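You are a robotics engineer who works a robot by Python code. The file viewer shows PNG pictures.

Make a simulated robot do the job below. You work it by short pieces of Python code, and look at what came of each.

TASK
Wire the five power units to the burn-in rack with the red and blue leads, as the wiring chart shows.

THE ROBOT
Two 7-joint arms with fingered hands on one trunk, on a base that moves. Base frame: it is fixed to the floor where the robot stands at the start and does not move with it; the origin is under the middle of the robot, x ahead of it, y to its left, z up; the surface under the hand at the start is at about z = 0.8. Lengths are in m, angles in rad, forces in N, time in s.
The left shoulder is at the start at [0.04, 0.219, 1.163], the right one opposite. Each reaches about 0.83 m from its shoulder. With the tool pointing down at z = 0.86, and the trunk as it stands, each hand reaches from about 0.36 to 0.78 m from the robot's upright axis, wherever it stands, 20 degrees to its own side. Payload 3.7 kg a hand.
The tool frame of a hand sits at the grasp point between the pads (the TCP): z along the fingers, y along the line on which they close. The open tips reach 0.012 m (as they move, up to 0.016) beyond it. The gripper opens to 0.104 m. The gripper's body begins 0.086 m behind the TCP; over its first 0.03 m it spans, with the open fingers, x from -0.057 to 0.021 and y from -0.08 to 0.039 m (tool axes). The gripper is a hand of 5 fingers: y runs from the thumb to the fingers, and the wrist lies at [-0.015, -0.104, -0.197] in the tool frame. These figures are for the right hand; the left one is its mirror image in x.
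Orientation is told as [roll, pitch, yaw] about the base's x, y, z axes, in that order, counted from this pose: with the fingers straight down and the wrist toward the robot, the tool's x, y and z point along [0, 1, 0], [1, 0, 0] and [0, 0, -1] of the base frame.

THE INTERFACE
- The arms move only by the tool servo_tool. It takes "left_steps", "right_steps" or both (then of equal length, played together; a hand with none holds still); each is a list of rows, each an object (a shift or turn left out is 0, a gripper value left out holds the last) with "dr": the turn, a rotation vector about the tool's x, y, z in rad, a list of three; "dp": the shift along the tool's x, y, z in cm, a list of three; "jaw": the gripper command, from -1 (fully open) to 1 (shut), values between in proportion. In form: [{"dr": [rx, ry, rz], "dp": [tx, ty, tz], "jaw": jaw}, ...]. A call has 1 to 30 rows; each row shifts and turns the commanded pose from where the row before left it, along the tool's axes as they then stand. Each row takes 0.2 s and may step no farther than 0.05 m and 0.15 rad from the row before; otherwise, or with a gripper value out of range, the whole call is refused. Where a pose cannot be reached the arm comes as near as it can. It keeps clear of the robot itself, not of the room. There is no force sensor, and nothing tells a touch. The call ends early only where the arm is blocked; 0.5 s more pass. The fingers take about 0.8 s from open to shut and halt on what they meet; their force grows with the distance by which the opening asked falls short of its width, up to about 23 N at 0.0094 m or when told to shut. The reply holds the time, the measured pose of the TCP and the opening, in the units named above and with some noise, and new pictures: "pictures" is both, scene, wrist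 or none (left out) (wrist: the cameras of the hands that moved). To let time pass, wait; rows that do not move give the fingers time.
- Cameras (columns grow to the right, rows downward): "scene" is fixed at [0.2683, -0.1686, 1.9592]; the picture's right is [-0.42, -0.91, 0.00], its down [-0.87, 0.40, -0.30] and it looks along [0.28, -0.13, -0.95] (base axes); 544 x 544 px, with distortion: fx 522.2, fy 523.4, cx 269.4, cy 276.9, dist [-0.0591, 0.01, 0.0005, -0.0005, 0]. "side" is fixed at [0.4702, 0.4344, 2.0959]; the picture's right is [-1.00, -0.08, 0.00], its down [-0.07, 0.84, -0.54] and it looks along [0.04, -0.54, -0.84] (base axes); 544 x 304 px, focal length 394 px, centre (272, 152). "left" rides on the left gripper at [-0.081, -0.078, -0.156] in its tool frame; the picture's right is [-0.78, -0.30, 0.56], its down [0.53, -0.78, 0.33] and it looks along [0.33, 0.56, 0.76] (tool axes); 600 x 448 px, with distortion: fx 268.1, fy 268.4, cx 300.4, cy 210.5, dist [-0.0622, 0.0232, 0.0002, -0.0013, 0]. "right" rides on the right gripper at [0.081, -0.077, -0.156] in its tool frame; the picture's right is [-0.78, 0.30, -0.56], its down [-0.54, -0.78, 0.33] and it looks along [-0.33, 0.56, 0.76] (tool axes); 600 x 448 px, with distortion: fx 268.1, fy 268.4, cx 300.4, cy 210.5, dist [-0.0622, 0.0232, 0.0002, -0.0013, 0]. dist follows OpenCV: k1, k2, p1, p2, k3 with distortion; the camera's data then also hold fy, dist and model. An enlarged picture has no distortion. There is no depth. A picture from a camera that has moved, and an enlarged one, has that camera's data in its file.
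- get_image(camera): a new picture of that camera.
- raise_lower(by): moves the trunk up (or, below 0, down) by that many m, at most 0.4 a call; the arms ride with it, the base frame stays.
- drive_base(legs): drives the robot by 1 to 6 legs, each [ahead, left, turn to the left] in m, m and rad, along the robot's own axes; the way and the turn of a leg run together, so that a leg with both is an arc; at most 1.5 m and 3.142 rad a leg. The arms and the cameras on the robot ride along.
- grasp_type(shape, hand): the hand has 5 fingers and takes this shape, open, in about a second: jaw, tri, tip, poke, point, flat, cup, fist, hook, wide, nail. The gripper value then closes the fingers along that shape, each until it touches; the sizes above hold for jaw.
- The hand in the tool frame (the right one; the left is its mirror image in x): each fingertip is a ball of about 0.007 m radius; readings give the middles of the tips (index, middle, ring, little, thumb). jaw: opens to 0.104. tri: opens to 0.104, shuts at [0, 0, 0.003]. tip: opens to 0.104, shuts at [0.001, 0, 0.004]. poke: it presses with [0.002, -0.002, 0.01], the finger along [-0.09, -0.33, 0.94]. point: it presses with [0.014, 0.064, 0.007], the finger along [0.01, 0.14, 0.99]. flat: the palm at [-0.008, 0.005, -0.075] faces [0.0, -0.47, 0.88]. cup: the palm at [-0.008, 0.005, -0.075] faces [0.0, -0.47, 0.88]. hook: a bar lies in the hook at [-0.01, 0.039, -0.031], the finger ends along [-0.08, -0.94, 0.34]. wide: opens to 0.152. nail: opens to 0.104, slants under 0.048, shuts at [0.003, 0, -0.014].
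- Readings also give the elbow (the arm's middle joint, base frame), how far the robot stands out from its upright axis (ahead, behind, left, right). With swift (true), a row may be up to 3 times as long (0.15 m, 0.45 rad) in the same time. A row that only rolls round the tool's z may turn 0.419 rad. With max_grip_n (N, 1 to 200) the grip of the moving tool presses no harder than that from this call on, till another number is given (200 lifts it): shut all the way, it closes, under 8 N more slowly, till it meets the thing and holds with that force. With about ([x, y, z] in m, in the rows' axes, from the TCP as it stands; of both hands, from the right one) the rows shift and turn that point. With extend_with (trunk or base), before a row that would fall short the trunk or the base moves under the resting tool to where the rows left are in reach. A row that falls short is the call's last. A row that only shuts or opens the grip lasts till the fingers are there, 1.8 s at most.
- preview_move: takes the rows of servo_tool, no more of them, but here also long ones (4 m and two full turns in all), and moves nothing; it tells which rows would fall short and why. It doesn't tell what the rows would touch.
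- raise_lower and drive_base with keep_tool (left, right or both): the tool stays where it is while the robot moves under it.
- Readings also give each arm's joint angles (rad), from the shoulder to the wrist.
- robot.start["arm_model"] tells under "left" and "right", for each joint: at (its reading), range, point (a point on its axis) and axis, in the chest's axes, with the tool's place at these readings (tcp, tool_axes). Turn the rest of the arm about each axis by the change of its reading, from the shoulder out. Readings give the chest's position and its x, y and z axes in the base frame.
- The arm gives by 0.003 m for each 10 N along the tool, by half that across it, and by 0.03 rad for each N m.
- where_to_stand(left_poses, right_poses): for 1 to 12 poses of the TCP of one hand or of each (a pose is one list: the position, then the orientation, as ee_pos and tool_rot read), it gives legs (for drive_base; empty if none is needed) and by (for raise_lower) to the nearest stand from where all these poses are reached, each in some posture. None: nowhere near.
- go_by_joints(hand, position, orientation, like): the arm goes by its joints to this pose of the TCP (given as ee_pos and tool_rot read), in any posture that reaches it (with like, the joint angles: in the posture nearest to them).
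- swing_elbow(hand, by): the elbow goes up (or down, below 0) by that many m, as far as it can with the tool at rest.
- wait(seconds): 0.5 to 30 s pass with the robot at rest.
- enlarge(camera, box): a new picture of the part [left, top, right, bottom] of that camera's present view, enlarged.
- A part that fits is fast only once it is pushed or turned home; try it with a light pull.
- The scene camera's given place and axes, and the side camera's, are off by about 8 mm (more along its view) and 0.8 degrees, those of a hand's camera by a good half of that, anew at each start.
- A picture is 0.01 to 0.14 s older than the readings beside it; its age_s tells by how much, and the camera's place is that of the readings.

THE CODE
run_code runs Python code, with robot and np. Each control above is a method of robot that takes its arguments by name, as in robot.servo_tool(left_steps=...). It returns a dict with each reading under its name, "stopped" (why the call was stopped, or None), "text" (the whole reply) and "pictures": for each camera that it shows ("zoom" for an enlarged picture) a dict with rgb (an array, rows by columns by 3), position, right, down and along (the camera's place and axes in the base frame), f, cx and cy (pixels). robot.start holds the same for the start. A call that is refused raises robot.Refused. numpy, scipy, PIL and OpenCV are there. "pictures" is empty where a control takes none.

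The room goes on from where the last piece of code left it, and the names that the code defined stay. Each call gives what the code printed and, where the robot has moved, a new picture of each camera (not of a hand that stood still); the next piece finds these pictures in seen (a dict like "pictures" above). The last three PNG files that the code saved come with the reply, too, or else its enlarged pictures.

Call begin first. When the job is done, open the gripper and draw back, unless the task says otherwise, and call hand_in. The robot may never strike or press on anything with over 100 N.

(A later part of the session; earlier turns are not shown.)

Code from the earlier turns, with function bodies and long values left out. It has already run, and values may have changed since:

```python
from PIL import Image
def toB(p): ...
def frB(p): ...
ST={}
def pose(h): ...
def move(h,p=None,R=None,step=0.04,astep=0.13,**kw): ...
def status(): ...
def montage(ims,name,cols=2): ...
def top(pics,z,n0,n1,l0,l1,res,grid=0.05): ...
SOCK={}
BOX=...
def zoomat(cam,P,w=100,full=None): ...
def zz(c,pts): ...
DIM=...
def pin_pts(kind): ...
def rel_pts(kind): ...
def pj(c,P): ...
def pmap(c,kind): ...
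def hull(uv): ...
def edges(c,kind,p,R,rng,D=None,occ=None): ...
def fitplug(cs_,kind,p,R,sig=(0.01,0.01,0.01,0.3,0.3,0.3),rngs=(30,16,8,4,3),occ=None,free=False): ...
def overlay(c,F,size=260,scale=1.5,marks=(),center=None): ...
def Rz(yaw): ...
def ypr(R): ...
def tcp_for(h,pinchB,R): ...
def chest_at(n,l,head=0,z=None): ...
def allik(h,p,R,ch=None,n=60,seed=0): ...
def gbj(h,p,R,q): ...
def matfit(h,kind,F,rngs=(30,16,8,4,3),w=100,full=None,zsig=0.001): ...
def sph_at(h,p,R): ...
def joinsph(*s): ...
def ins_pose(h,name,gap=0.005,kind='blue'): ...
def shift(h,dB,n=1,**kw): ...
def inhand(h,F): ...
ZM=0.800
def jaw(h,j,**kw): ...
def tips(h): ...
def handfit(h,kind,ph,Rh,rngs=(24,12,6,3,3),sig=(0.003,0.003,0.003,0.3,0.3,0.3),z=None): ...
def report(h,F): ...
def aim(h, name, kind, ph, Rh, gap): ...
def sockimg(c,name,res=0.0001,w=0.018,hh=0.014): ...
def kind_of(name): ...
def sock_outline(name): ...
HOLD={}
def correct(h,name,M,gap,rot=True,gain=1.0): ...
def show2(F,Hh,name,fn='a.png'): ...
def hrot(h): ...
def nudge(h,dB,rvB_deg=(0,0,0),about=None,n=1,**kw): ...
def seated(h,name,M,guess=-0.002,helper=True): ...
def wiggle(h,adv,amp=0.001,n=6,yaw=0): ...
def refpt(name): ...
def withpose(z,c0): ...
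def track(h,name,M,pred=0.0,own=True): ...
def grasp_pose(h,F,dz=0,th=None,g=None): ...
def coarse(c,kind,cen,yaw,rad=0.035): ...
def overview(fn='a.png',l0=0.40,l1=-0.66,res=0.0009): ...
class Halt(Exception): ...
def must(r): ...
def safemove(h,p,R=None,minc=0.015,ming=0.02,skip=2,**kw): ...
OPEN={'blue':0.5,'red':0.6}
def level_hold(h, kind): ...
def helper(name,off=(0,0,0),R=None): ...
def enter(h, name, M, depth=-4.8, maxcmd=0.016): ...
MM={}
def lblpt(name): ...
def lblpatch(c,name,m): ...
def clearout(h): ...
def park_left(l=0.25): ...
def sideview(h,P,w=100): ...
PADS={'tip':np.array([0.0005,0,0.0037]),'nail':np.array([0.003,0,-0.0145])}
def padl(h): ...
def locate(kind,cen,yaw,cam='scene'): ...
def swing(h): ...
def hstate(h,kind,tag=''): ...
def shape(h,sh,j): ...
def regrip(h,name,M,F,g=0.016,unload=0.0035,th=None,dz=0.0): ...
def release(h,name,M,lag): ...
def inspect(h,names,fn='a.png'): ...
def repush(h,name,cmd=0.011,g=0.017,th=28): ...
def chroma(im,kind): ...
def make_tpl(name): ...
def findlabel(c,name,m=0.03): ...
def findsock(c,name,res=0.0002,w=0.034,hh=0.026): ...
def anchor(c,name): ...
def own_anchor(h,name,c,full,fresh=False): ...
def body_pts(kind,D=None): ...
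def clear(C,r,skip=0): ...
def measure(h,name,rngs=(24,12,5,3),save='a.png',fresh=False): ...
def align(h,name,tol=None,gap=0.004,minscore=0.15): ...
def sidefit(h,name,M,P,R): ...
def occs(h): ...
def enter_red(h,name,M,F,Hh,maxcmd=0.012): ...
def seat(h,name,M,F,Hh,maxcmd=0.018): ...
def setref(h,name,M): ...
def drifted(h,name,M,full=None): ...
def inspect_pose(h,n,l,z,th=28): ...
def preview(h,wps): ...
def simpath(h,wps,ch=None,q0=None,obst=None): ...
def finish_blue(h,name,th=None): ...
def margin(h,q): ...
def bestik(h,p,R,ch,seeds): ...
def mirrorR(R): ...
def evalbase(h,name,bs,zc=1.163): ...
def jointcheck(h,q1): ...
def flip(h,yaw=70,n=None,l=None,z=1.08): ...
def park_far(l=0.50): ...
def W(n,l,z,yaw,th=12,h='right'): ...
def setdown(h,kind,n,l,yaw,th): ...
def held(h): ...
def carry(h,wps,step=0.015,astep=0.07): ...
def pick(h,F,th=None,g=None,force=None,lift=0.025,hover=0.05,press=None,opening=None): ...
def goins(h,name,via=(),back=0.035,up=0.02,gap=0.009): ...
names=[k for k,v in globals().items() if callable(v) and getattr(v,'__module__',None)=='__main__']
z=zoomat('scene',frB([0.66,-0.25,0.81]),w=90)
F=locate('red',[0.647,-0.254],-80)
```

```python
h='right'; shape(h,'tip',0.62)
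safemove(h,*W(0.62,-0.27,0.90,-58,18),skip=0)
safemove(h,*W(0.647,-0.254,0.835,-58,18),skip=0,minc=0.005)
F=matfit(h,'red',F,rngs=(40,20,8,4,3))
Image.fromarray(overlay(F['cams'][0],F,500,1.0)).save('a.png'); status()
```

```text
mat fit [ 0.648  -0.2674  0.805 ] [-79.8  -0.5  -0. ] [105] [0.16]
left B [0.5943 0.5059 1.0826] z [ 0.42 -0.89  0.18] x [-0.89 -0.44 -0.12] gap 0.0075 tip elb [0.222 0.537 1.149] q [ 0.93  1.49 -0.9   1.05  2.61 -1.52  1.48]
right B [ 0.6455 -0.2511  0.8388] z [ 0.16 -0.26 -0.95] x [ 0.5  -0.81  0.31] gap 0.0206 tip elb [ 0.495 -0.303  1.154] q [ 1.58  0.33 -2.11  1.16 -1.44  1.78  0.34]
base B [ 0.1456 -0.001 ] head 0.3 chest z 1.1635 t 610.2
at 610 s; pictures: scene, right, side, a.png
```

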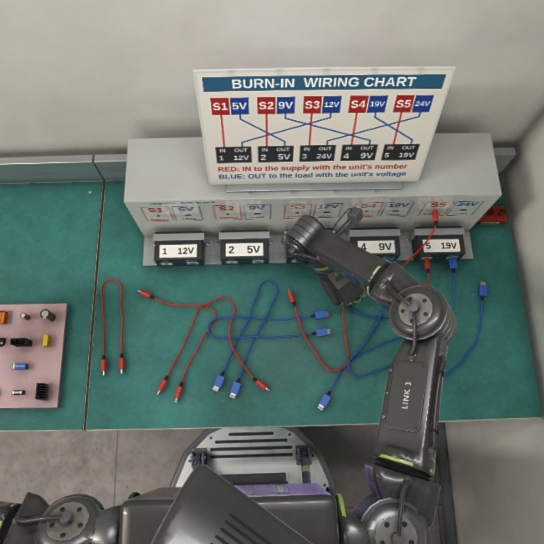

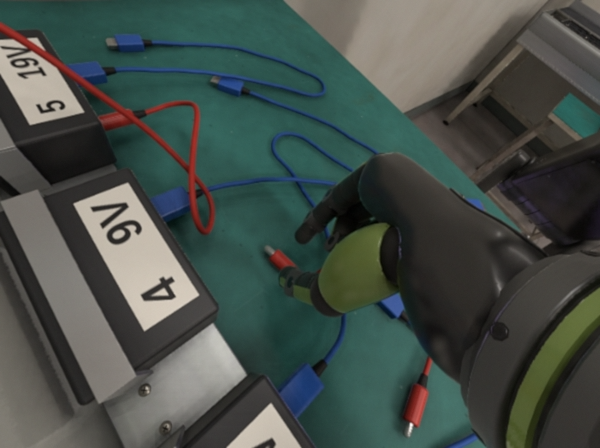

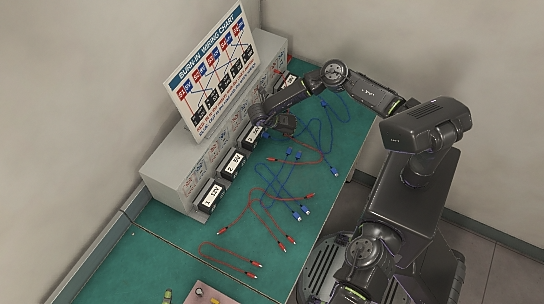

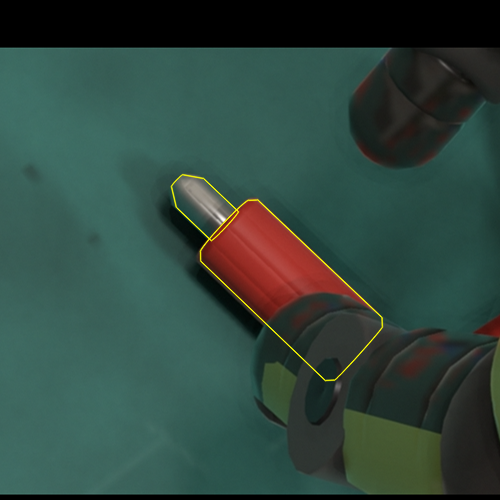

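```python
c=toB(F['p']-0.013*F['R'][:,0])
must(move(h,*W(c[0],c[1],ZM+0.0075,-58,18),step=0.005)); jaw(h,1,max_grip_n=4); print(held(h),tips(h))
carry(h,[W(c[0],c[1],ZM+0.011,-55,17),W(0.65,-0.258,ZM+0.012,-30,14),W(0.652,-0.262,ZM+0.012,0,12)],step=0.008,astep=0.07)
must(move(h,*W(0.652,-0.262,ZM+0.0085,0,12),step=0.005)); jaw(h,0.6); must(nudge(h,[-0.01,0,0.06],n=4))
z=zoomat(h,frB([0.655,-0.26,0.805]),w=200)
Image.fromarray(top([z],0.806,0.59,0.72,-0.19,-0.33,0.0002,0.02)).save('a.png')
```

```text
True gap 0.0069 idx [0.0019 0.0111 0.0052] th [ 0.0001 -0.0142  0.0035]
at 620 s; pictures: scene, right, side, a.png
```

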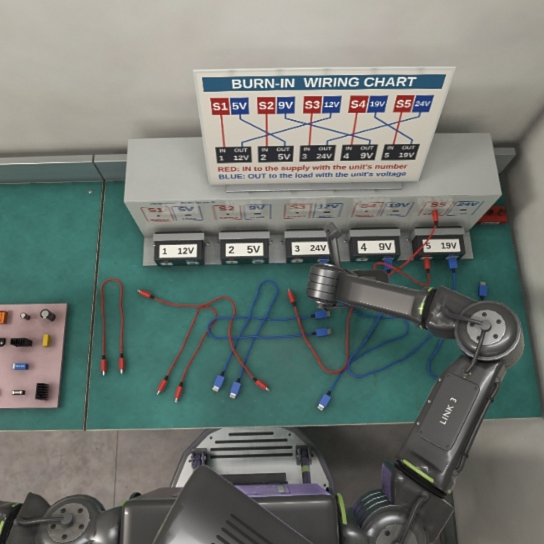

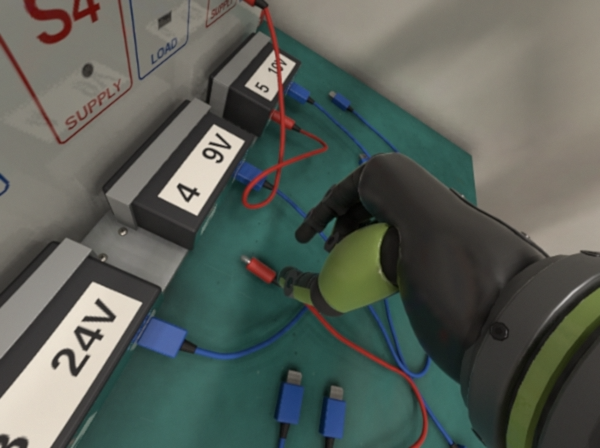

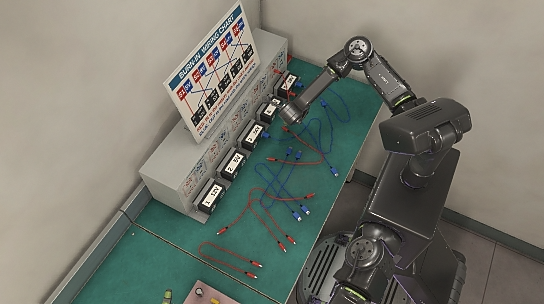

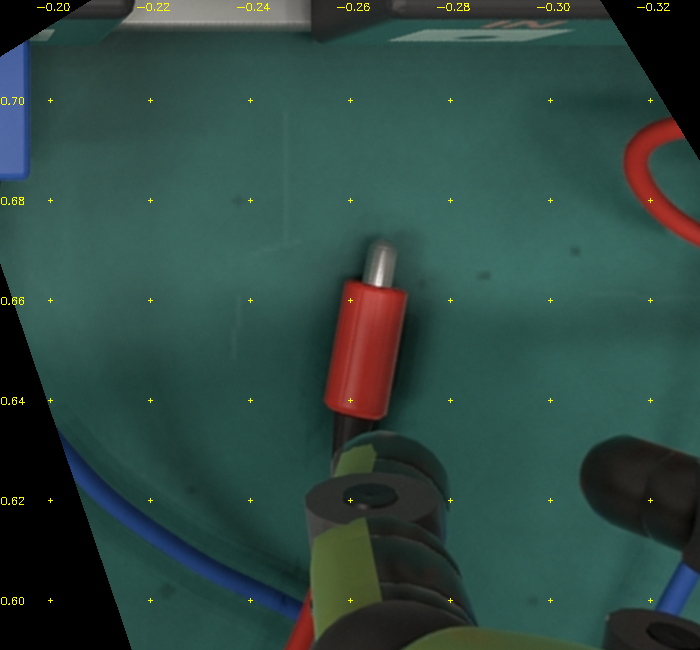

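```python
F=locate('red',[0.65,-0.263],-8,'right')
must(nudge(h,[-0.02,0,0.03],n=2)); shape(h,'nail',0.62)
H=pick(h,F,th=20,force=5,press=0.0015,g=0.0135,opening=0.62)
```

```text
located [ 0.6629 -0.2652  0.8059] [-10.2   0.4   0. ] [104] [0.33]
mat fit [ 0.6635 -0.267   0.8056] [-10.1  -0.1   0. ] [129] [0.18]
mat fit [ 0.6638 -0.2661  0.8057] [-10.   0.  -0.] [117] [0.14]
pad-shoulder in plug axes [-15.5   3.8   0.9] pad z 0.8068
plug [ 0.6621 -0.2688  0.8296] ypr [-12.2   0.9   0.1] n [20] [0.95] idx in plug [-11.7  -6.1   1.4] thumb [-12.5  17.    1.3] gap 0.0067
Traceback (most recent call last):
  File "code105", line 3, in <module>
    H=pick(h,F,th=20,force=5,press=0.0015,g=0.0135,opening=0.62)
  File "code95", line 19, in pick
    if H['n'][0]<30 or not held(h): raise Halt('not held')
                                    ^^^^^^^^^^^^^^^^^^^^^^
Halt: not held
at 630 s; pictures: scene, right, side, a.png
```

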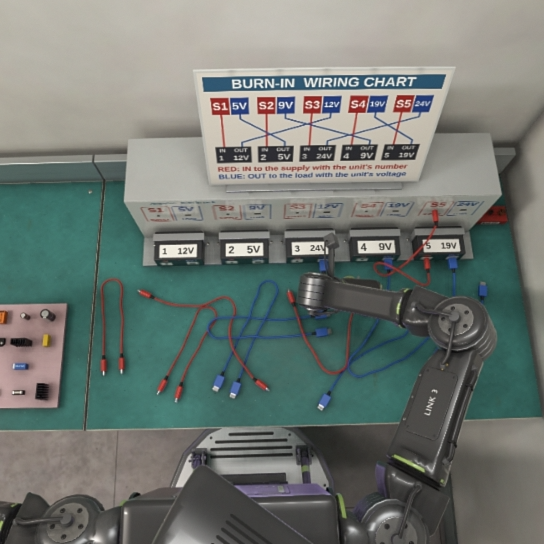

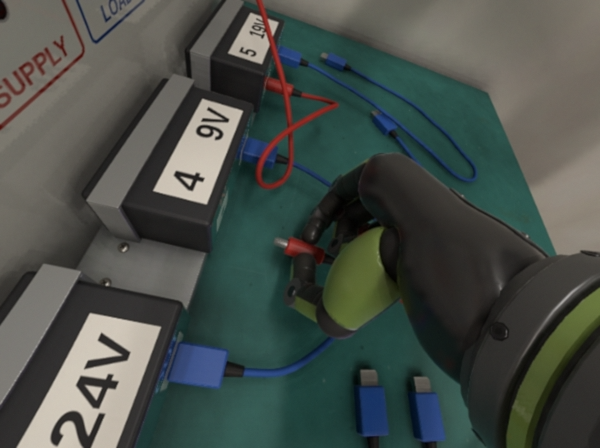

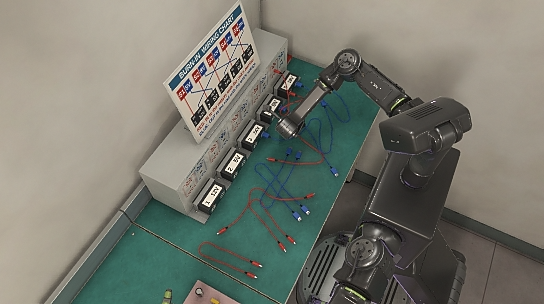

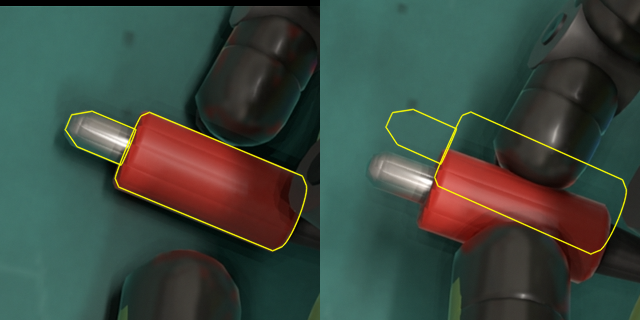

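```python
def centre_hold(h):
    ft=np.array(ST[h+'_fingertips']); ph,Rh=HOLD[h]; mid=(ft[0]+ft[4])/2; s=(mid-ph)@Rh[:,0]; ax=ph+s*Rh[:,0]
    HOLD[h]=(ph+np.array([0,mid[1]-ax[1],0]),Rh)
def pick(h,F,th=None,g=None,force=None,lift=0.025,hover=0.05,press=None,opening=None):
    kind=F['kind']; jaw(h,opening or OPEN[kind]); force=force or {'blue':12,'red':4}[kind]; press={'blue':0.0005,'red':0.002}[kind] if press is None else press
    safemove(h,*grasp_pose(h,F,hover,th,g))
    safemove(h,*grasp_pose(h,F,0.016,th,g),minc=0.0); F=matfit(h,kind,F,rngs=(40,20,8,4,3))
    if F['n'][0]<60 or F['med'][0]>0.7: Image.fromarray(overlay(F['cams'][0],F,400,1.2)).save('a.png'); raise Halt('poor fit')
    must(move(h,*grasp_pose(h,F,0.009,th,g),step=0.005)); F=matfit(h,kind,F,rngs=(12,6,3))
    must(move(h,*grasp_pose(h,F,-press,th,g),step=0.004))
    p,R=pose(h); H0=handfit(h,kind,R.T@(F['p']-p),R.T@F['R'],sig=(0.003,0.003,0.001,0.02,0.02,0.1)); HOLD[h]=inhand(h,H0)
    print('pad-shoulder in plug axes',((p+R@padl(h)-H0['p'])@H0['R']*1000).round(1),'pad z',toB(p+R@padl(h))[2].round(4))
    jaw(h,1,max_grip_n=force); must(shift(h,[0,0,lift],n=4)); centre_hold(h)
    H=handfit(h,kind,*HOLD[h],sig=(0.002,0.002,0.001,0.03,0.02,0.15)); HOLD[h]=inhand(h,H); report(h,H)
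    montage([overlay(H0['cams'][0],H0,400,0.8),overlay(H['cams'][0],H,400,0.8)],'a.png')
    if H['n'][0]<30 or not held(h): raise Halt('not held')
    return H
centre_hold(h)
H=handfit(h,'red',*HOLD[h],rngs=(40,24,12,6,3),sig=(0.002,0.002,0.001,0.03,0.02,0.15)); HOLD[h]=inhand(h,H); report(h,H)
Image.fromarray(overlay(H['cams'][0],H,400,1.2)).save('a.png')
```

```text
plug [ 0.664  -0.2624  0.8292] ypr [-7.3 -0.2  0.1] n [75] [0.55] idx in plug [-13.3 -11.7   2. ] thumb [-12.   11.3   1.9] gap 0.0067
at 630 s; pictures: a.png
```

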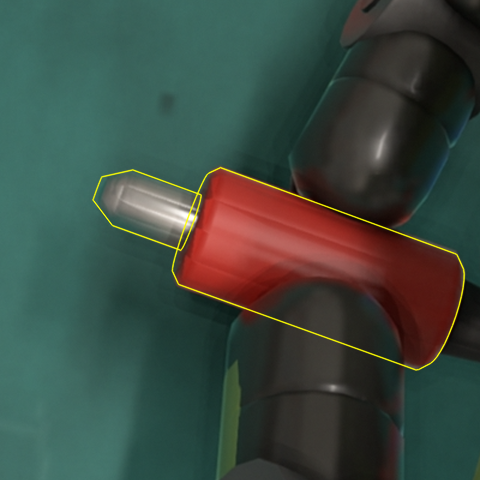

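```python
print(evalbase('right','IN4',(0.1456,-0.001,0)))
goins(h,'IN4',back=0.025,up=0.008)
helper('IN4')
M=align(h,'IN4')
```

```text
(0.32, 0.47)
anchor score 0.57 [ 0.1  2.7 -1.2]
plug [ 0.6964 -0.2742  0.8275] ypr [ 0.7 -1.3  0.3] n [95] [0.43] idx in plug [-15.  -13.2   2.4] thumb [-13.4   9.9   2.2] gap 0.0067
IN4  tip [-7.93 -1.68 -5.3 ] ypr [ 0.4 -0.9  0.5] n [77, 6] [0.52, 1.94] shifts [ 0.8  1.1 -0.5] [-1.6  0.9 -2.8] [0.5, 0.34] ph [13.5 -1.7 -4.7]
Traceback (most recent call last):
  File "code107", line 4, in <module>
    M=align(h,'IN4')
  File "code71", line 5, in align
    if min(c['score'] for c in M['cams'])<minscore or max(np.linalg.norm(c['shift']) for c in M['cams'])>0.006 or min(M['n'])<(20 if kind=='blue' else 7): raise Halt('doubtful measure')
                                                                                                                                                           ^^^^^^^^^^^^^^^^^^^^^^^^^^^^^^
Halt: doubtful measure
at 638 s; pictures: scene, right, left, side, a.png
```

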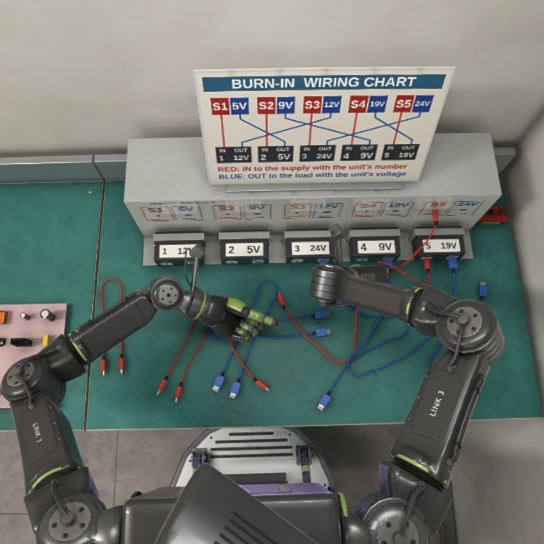

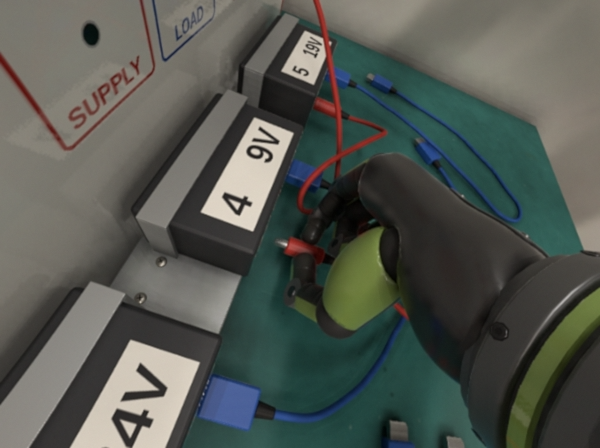

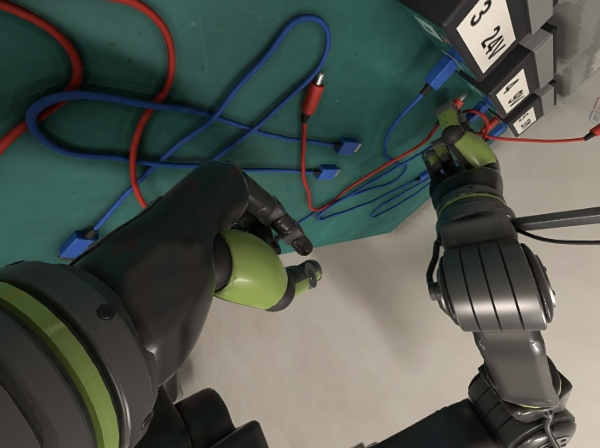

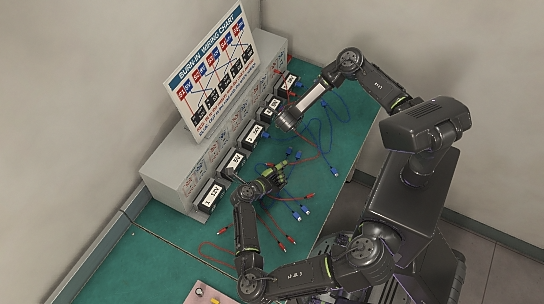

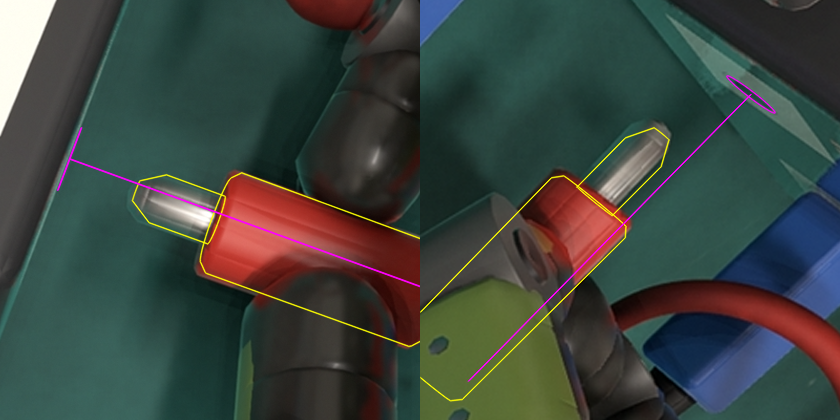

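```python
M=MM['IN4']; p,R=pose(h); HOLD[h]=(R.T@(M['p']-M['d0']-p),R.T@M['R'])
nudge(h,[0,0.001,0.004],n=2)
M=measure(h,'IN4'); print(tips(h))
```

```text
IN4  tip [-7.41 -0.23 -0.27] ypr [ 0.3 -0.6  0.5] n [75, 21] [0.4, 0.43] shifts [ 1.5  1.5 -0.6] [-1.6  0.8 -2.5] [0.5, 0.28] ph [13.2 -1.5 -4.5]
gap 0.0067 idx [ 0.0032  0.0098 -0.0147] th [ 0.0034 -0.0133 -0.0147]
at 639 s; pictures: scene, right, side, a.png
```

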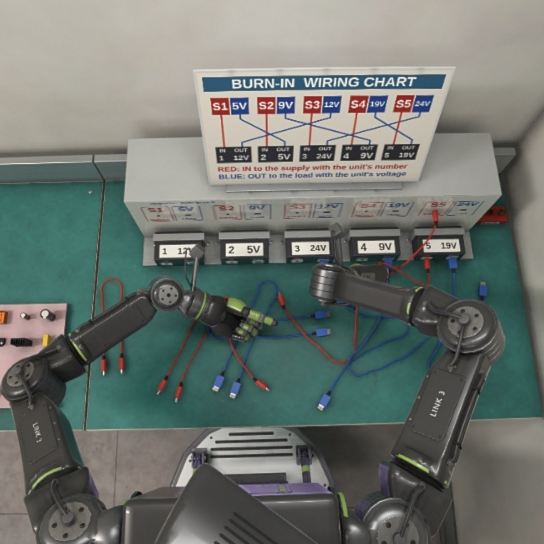

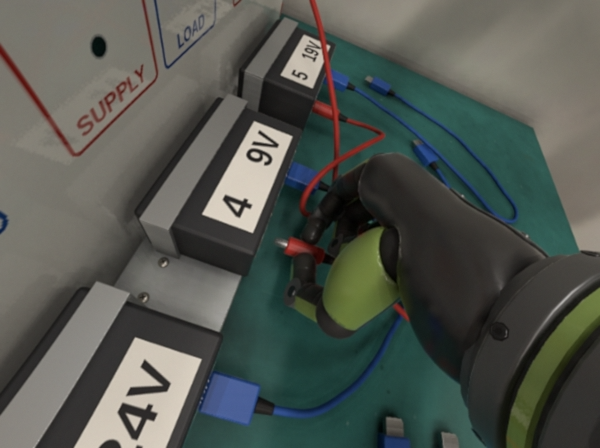

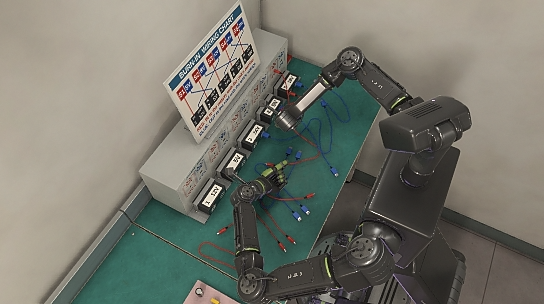

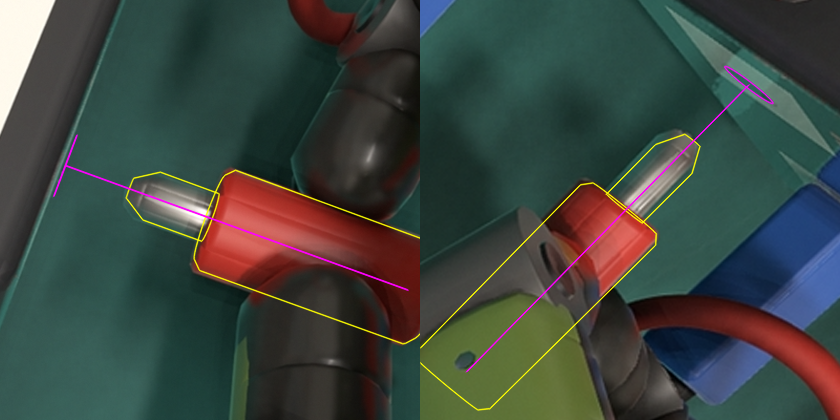

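```python
name='IN4'; M=align(h,name); F,Hh=track(h,name,M); F,Hh=enter_red(h,name,M,F,Hh)
```

```text
IN4  tip [-7.4  -0.22 -0.26] ypr [ 0.3 -0.6  0.5] n [75, 21] [0.48, 0.46] shifts [ 1.5  1.5 -0.6] [-1.6  0.8 -2.5] [0.5, 0.28] ph [13.2 -1.5 -4.5]
IN4  tip [-5.58  0.46 -0.56] ypr [ 0.1 -0.5  0.5] n [77, 8] [0.5, 1.91] shifts [ 0.1  0.8 -0.5] [-1.6  0.9 -2.6] [0.5, 0.26] ph [14.4 -2.  -5.3]
  sh [-14.4   0.4  -1.2] pitch 0.6 [25] drift [ 0. -0.  0.] | own yaw 0.2 pad-sh [-13.9  -1.4   4.7] [77] | tcp [ 685.  -277.1  817.4] gap 0.0067
  sh [-8.2  0.3 -0.1] pitch -0.9 [31] drift [-0.2  0.1  0.2] | own yaw 0.9 pad-sh [-13.   -1.1   4.7] [75] | tcp [ 691.1 -278.   818.1] gap 0.0066
  sh [-8.1  0.3 -0.2] pitch -1.5 [30] drift [-0.2  0.1  0.1] | own yaw 0.5 pad-sh [-12.9  -1.    4.7] [65] | tcp [ 691.4 -277.6  818.1] gap 0.0052
  sh [-7.   0.3 -0.4] pitch -2.0 [33] drift [-0.2  0.   0.2] | own yaw -0.4 pad-sh [-12.   -0.3   4.6] [60] | tcp [ 691.9 -276.5  817.2] gap 0.0045
  sh [-6.3  0.2 -0.4] pitch -1.5 [25] drift [-0.2  0.1  0.2] | own yaw -0.2 pad-sh [-13.7  -1.1   4.6] [64] | tcp [ 694.3 -276.8  818.9] gap 0.0045
  sh [-5.4  0.2 -0.2] pitch -1.1 [26] drift [-0.5  0.2  0.4] | own yaw 0.8 pad-sh [-11.6  -0.8   4.7] [64] | tcp [ 695.4 -277.2  819. ] gap 0.0044
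  sh [-4.7  0.1  0.1] pitch -0.4 [29] drift [-0.5  0.2  0.4] | own yaw 0.8 pad-sh [-12.   -3.    4.9] [74] | tcp [ 697.5 -277.3  821.2] gap 0.0045
at 643 s; pictures: scene, right, side, a.png
```

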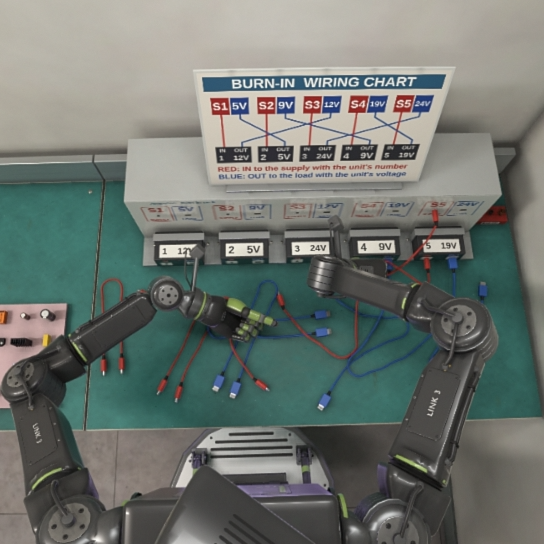

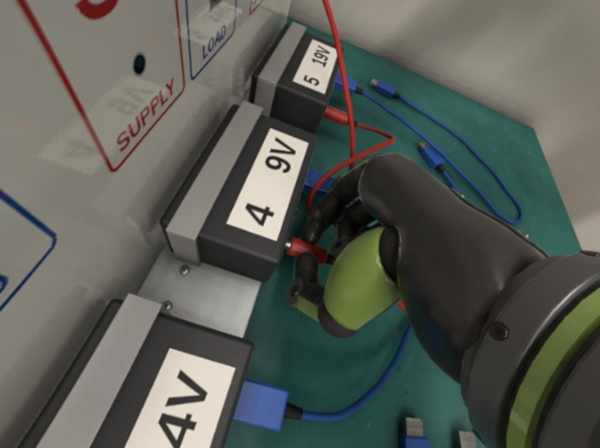

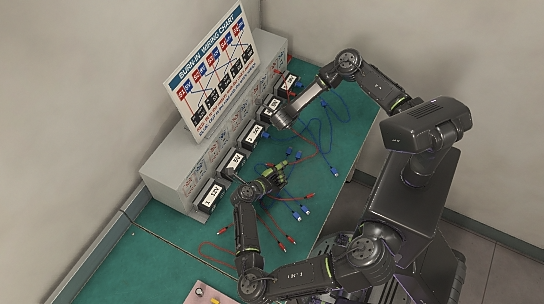

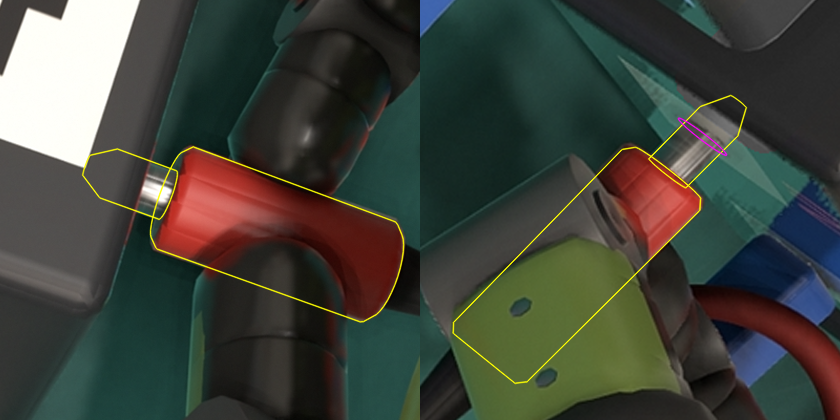

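```python
F,Hh=regrip(h,name,M,F,g=0.0165,unload=0.003,th=19,dz=0.0015); print(tips(h))
F,Hh,lag=seat(h,name,M,F,Hh); print(tips(h))
```

```text
sh [-4.9  0.1 -0.2] pitch -1.4 [39] drift [-0.2  0.1  0.1] | own yaw -0.8 pad-sh [-16.    1.3   0.2] [118] | tcp [ 691.7 -276.1  813.6] gap 0.0231
  sh [-5.3 -0.1  0.6] pitch -0.1 [47] drift [-0.1  0.1  0. ] | own yaw 1.9 pad-sh [-16.5  -1.3   0.1] [61] | tcp [ 690.5 -278.1  812.9] gap 0.0044
gap 0.0044 idx [ 0.0039  0.0074 -0.0135] th [ 0.0016 -0.0122 -0.0157]
  sh [-5.4 -0.1  0.2] pitch 0.6 [30] drift [-0.9  0.4  0.5] | own yaw 4.8 pad-sh [-14.2  -0.8  -0.1] [63] | tcp [ 693.7 -278.7  811.7] gap 0.0039
  sh [-5.2 -0.1  0.1] pitch 0.1 [32] drift [-0.9  0.4  0.6] | own yaw 5.6 pad-sh [-15.8  -1.6   0. ] [56] | tcp [ 692.8 -278.3  812.3] gap 0.0039
  sh [-4.9 -0.2  0.1] pitch -0.1 [27] drift [-1.2  0.5  0.7] | own yaw 6.3 pad-sh [-13.   -1.9  -0.2] [61] | tcp [ 695.3 -278.7  812.3] gap 0.0038
  sh [-4.6 -0.2  0.2] pitch 0.3 [31] drift [-1.1  0.4  0.6] | own yaw 6.2 pad-sh [-12.   -1.2  -0.3] [57] | tcp [ 695.8 -279.   812.6] gap 0.0038
  sh [-4.4 -0.3  0.5] pitch 0.5 [29] drift [-1.3  0.4  0.9] | own yaw 6.1 pad-sh [-14.4  -2.1  -0.3] [58] | tcp [ 696.  -278.5  814.1] gap 0.0039
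  sh [-4.1 -0.3  0.6] pitch 0.9 [30] drift [-1.2  0.1  1.3] | own yaw 5.6 pad-sh [-12.1  -0.4  -0.4] [67] | tcp [ 697.5 -277.9  812.1] gap 0.0038
high lag
cmd 0.014 lag 12.8
gap 0.0038 idx [ 0.0041  0.0077 -0.0133] th [-0.0025 -0.0093 -0.0185]
at 652 s; pictures: scene, right, side, b.png
```

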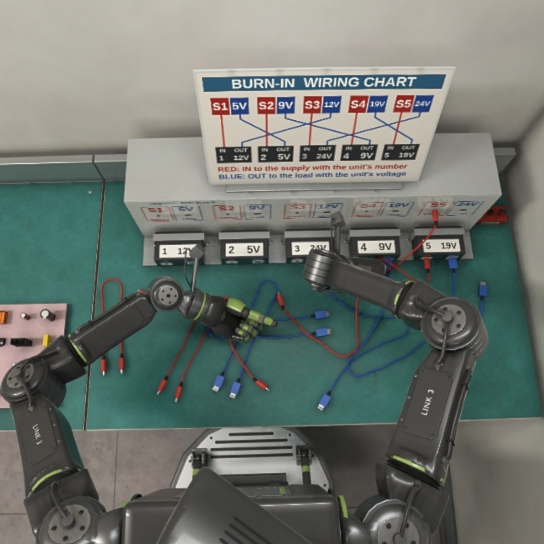

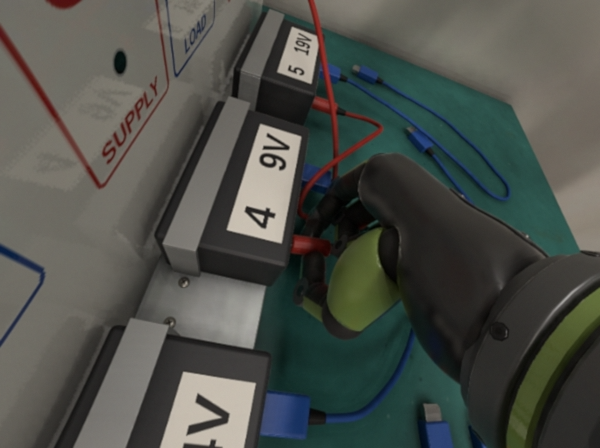

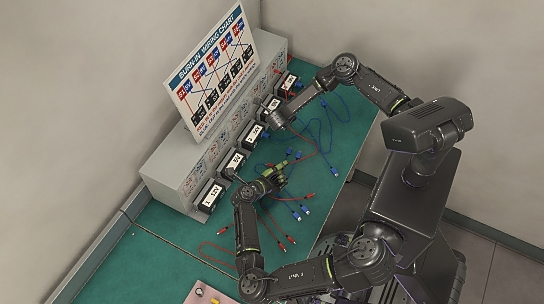

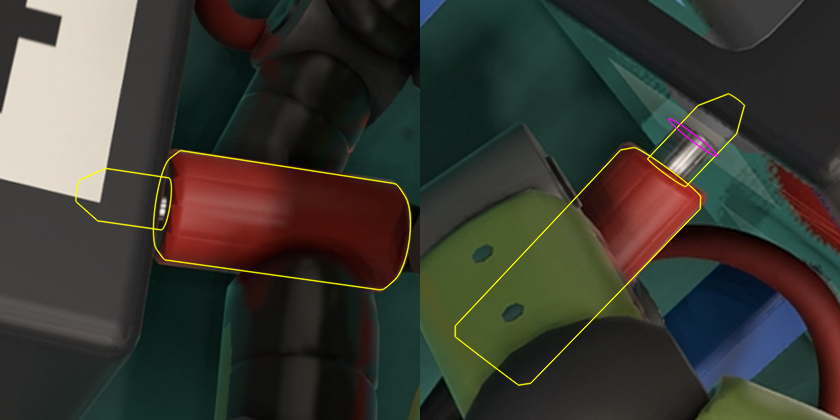

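```python
status(); 
nudge(h,[-0.004,0.0012,0],n=2); F,Hh=track(h,name,M); print(tips(h))
nudge(h,[0,0.001,0],n=1); F,Hh=track(h,name,M); print(tips(h)); status()
show2(F,Hh,name,'b.png')
Image.fromarray(zoomat('left',frB(SOCK[name]+[-0.015,0,0.02]),w=160)['rgb']).save('a.png')
```

```text
left B [ 0.5498 -0.0619  0.9095] z [-0.34 -0.92  0.18] x [-0.94  0.33 -0.12] gap 0.0075 tip elb [0.415 0.372 1.01 ] q [ 0.96  0.56 -1.3   1.57  2.11 -0.94  1.71]
right B [ 0.6975 -0.2779  0.8121] z [ 0.32 -0.06 -0.95] x [ 0.93 -0.17  0.32] gap 0.0038 nail elb [ 0.474 -0.349  1.147] q [ 1.57  0.49 -2.13  1.44 -2.02  1.53 -0.18]
base B [ 0.1455 -0.0011] head 0.3 chest z 1.1613 t 651.7
  sh [-3.9 -0.3  0.4] pitch 0.7 [28] drift [-0.3 -0.2  0.7] | own yaw 4.6 pad-sh [-12.   -1.   -0.6] [58] | tcp [ 696.4 -278.3  812.8] gap 0.0032
gap 0.0032 idx [ 0.0041  0.0077 -0.0133] th [-0.0008 -0.01   -0.019 ]
  sh [-4.  -0.3  0.6] pitch 1.1 [28] drift [-0.6 -0.   0.7] | own yaw 4.3 pad-sh [-12.   -1.   -0.8] [61] | tcp [ 696.5 -278.1  813. ] gap 0.0034
gap 0.0034 idx [ 0.0041  0.0077 -0.0133] th [-0.0008 -0.01   -0.019 ]
left B [ 0.5508 -0.0622  0.9085] z [-0.34 -0.92  0.18] x [-0.94  0.33 -0.12] gap 0.0075 tip elb [0.416 0.374 1.006] q [ 0.96  0.56 -1.3   1.57  2.11 -0.94  1.71]
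right B [ 0.6965 -0.2781  0.813 ] z [ 0.32 -0.06 -0.94] x [ 0.93 -0.16  0.33] gap 0.0034 nail elb [ 0.473 -0.353  1.151] q [ 1.57  0.49 -2.13  1.45 -2.02  1.53 -0.18]
base B [ 0.1456 -0.001 ] head 0.3 chest z 1.1608 t 652.9
at 653 s; pictures: scene, side, b.png, a.png
```

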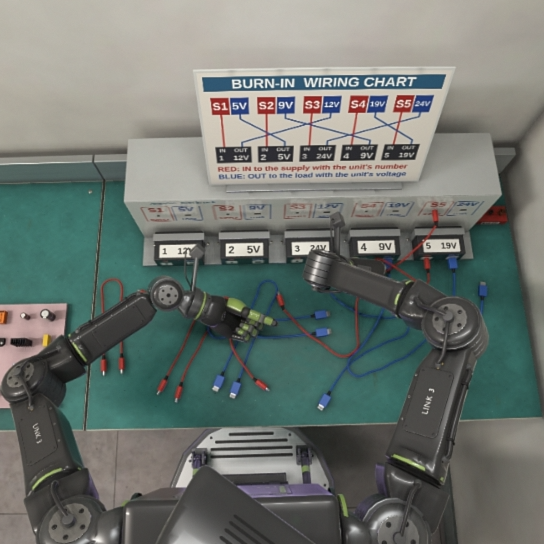

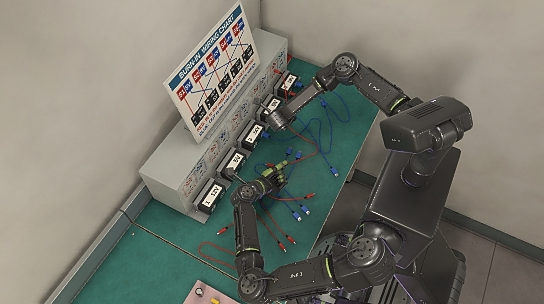

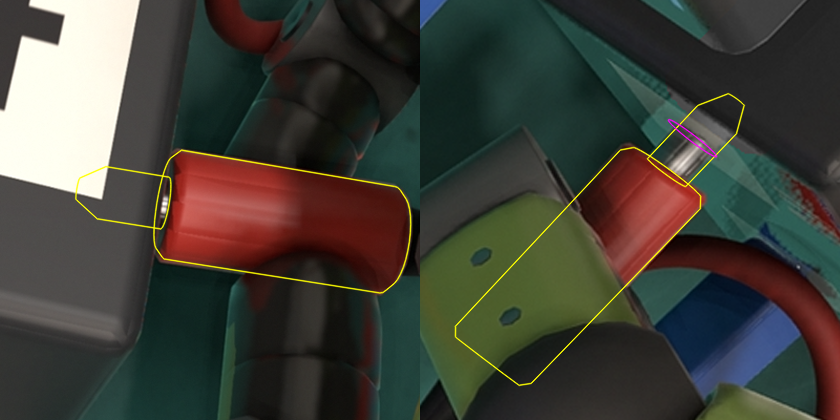

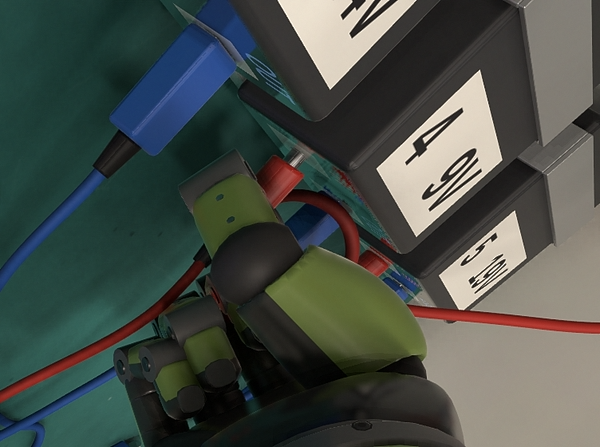

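```python
F,Hh=regrip(h,name,M,F,g=0.0165,unload=0.005,th=19,dz=0.004); print(tips(h))
show2(F,Hh,name,'a.png')
for k in range(3):
    y=ypr(Hh['R'])[0]
    nudge(h,[0.003,float(np.clip(y*0.0002,-0.0008,0.0008)),0],[0,0,-0.8]); F,Hh=track(h,name,M,0.0005); print(tips(h))
show2(F,Hh,name,'b.png')
```

```text
sh [-3.6 -0.4 -0.4] pitch -3.0 [41] drift [-0.2 -0.1  0.5] | own yaw 0.8 pad-sh [-17.2  -0.7   2.7] [114] | tcp [ 691.8 -277.   815.8] gap 0.0238
  sh [-3.6 -0.5 -0.3] pitch -1.5 [41] drift [ 0.1 -0.2  0.2] | own yaw 1.8 pad-sh [-18.   -1.2   2.5] [46] | tcp [ 691.8 -277.6  815.7] gap 0.0063
gap 0.0063 idx [ 0.0049  0.0087 -0.0144] th [ 0.0014 -0.0101 -0.0162]
  sh [-3.4 -0.6 -0.6] pitch -2.4 [39] drift [-0.6 -0.   0.8] | own yaw 0.1 pad-sh [-17.4  -2.    2.4] [58] | tcp [ 693.  -276.7  816.1] gap 0.0055
gap 0.0055 idx [ 0.0039  0.0088 -0.0144] th [ 0.0014 -0.0101 -0.0162]
  sh [-3.5 -0.7 -0.5] pitch -2.3 [36] drift [-1.2  0.3  1. ] | own yaw 1.8 pad-sh [-15.8   1.2   2. ] [49] | tcp [ 693.8 -276.1  815.1] gap 0.0055
gap 0.0055 idx [ 0.0039  0.0088 -0.0144] th [ 0.0005 -0.0104 -0.0159]
  sh [-0.4 -0.7 -0.4] pitch -2.1 [33] drift [-0.7  0.   0.8] | own yaw 1.1 pad-sh [-15.3   0.2   1.9] [53] | tcp [ 697.5 -275.8  815.9] gap 0.0055
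gap 0.0055 idx [ 0.0039  0.0088 -0.0144] th [ 0.0005 -0.0104 -0.0159]
at 659 s; pictures: scene, right, side, a.png, b.png
```

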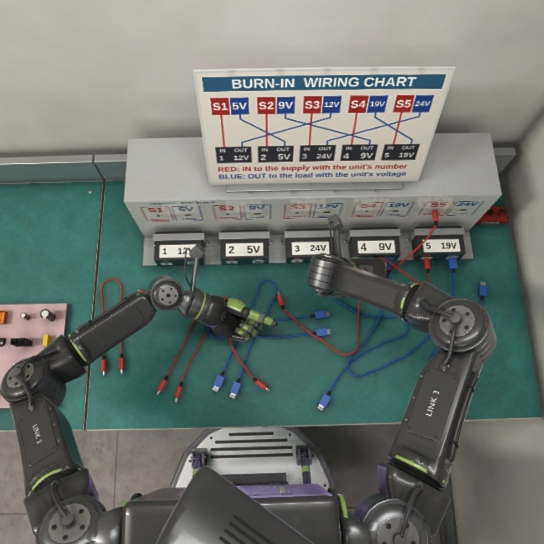

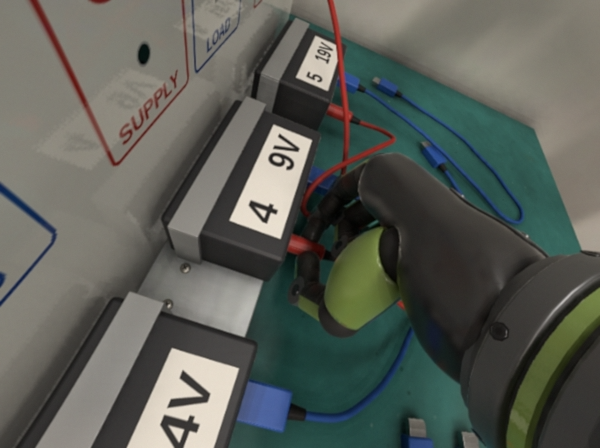

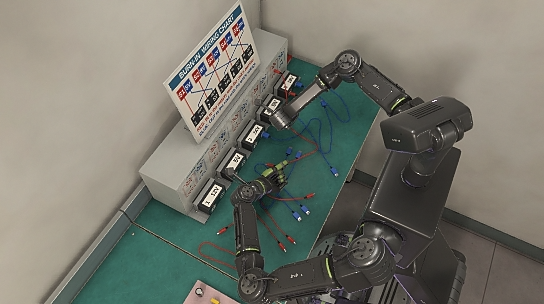

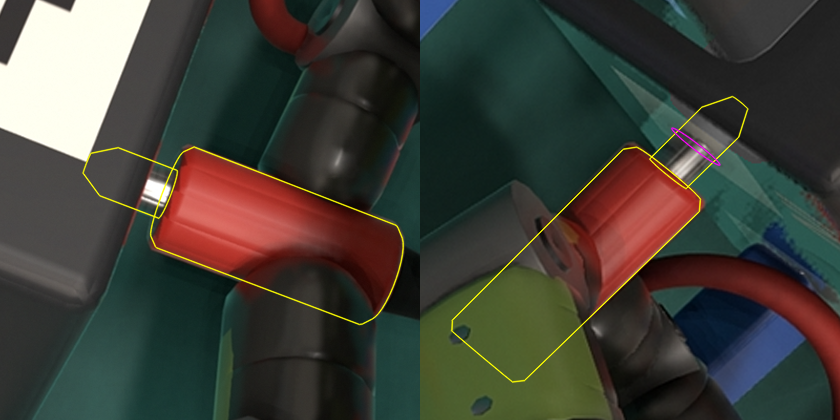

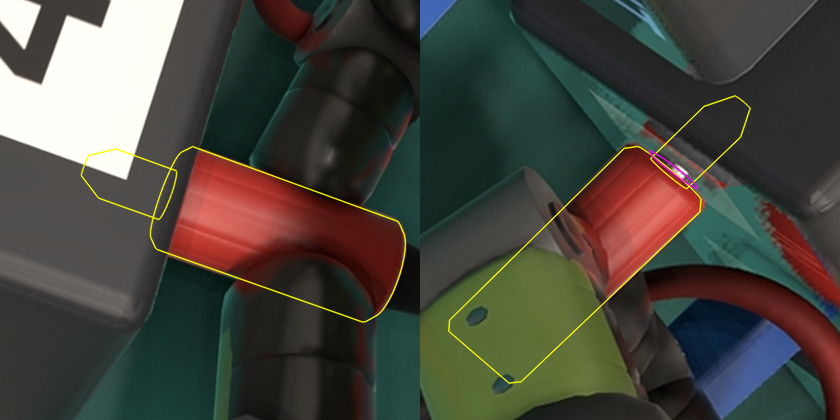

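```python
for k in range(2):
    nudge(h,[0.002,0.0002,0],[0,0,-0.6]); F,Hh=track(h,name,M,0.0)
release(h,name,M,9.5); F,_=track(h,name,M,own=False)
Image.fromarray(overlay(F['cams'][0],F,250,2.0,marks=[sock_outline(name)])).save('a.png')
clearout(h)
```

```text
sh [ 1.5 -0.8 -0.5] pitch -2.4 [39] drift [-1.2  0.2  1.3] | own yaw -0.3 pad-sh [-16.3   1.5   1.5] [52] | tcp [ 697.6 -275.5  815.2] gap 0.0056
  sh [ 1.5 -0.9 -0.4] pitch -1.6 [39] drift [-1.4  0.3  1.3] | own yaw 0.8 pad-sh [-14.8   0.3   1.4] [56] | tcp [ 698.2 -275.7  816.2] gap 0.0056
  sh [ 1.5 -1.  -0.2] pitch -0.7 [42] drift [-0.2 -0.1  0.5]  | tcp [ 694.8 -275.1  818.5] gap 0.0259
at 664 s; pictures: scene, right, side, a.png
```

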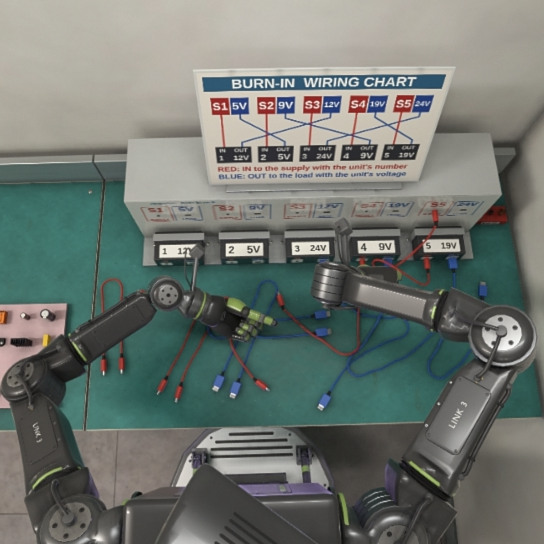

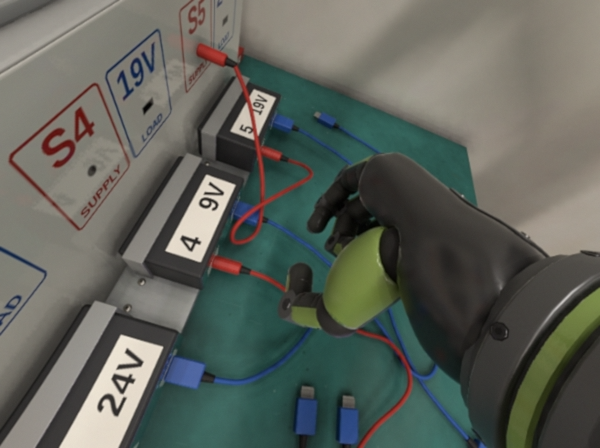

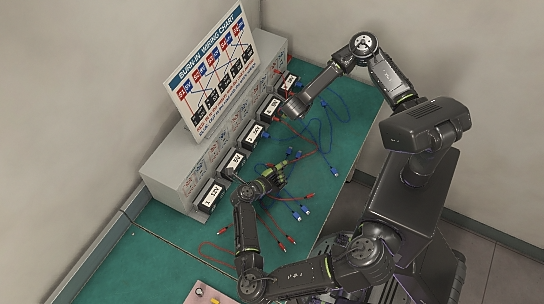

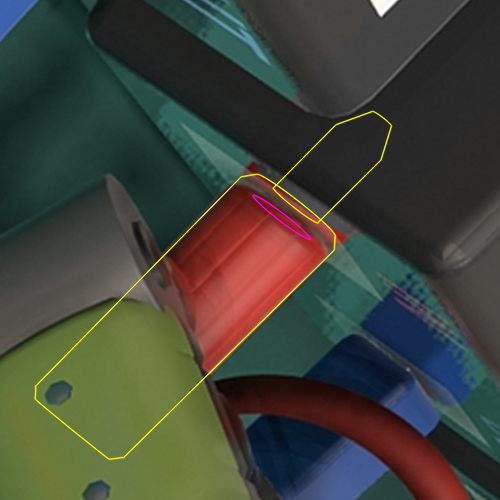

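```python
print(np.round(ST['right_fingertips'],3))
must(nudge('left',[0,0.05,0.08],n=4)); park_left(0.30)
safemove(h,*W(0.60,-0.36,0.99,10,20),skip=0)
overview()
```

```text
[[ 0.002  0.02  -0.014]
 [-0.009 -0.004 -0.047]
 [-0.025 -0.007 -0.055]
 [-0.036 -0.008 -0.062]
 [ 0.002 -0.021 -0.015]]
at 669 s; pictures: scene, right, left, side, a.png
```

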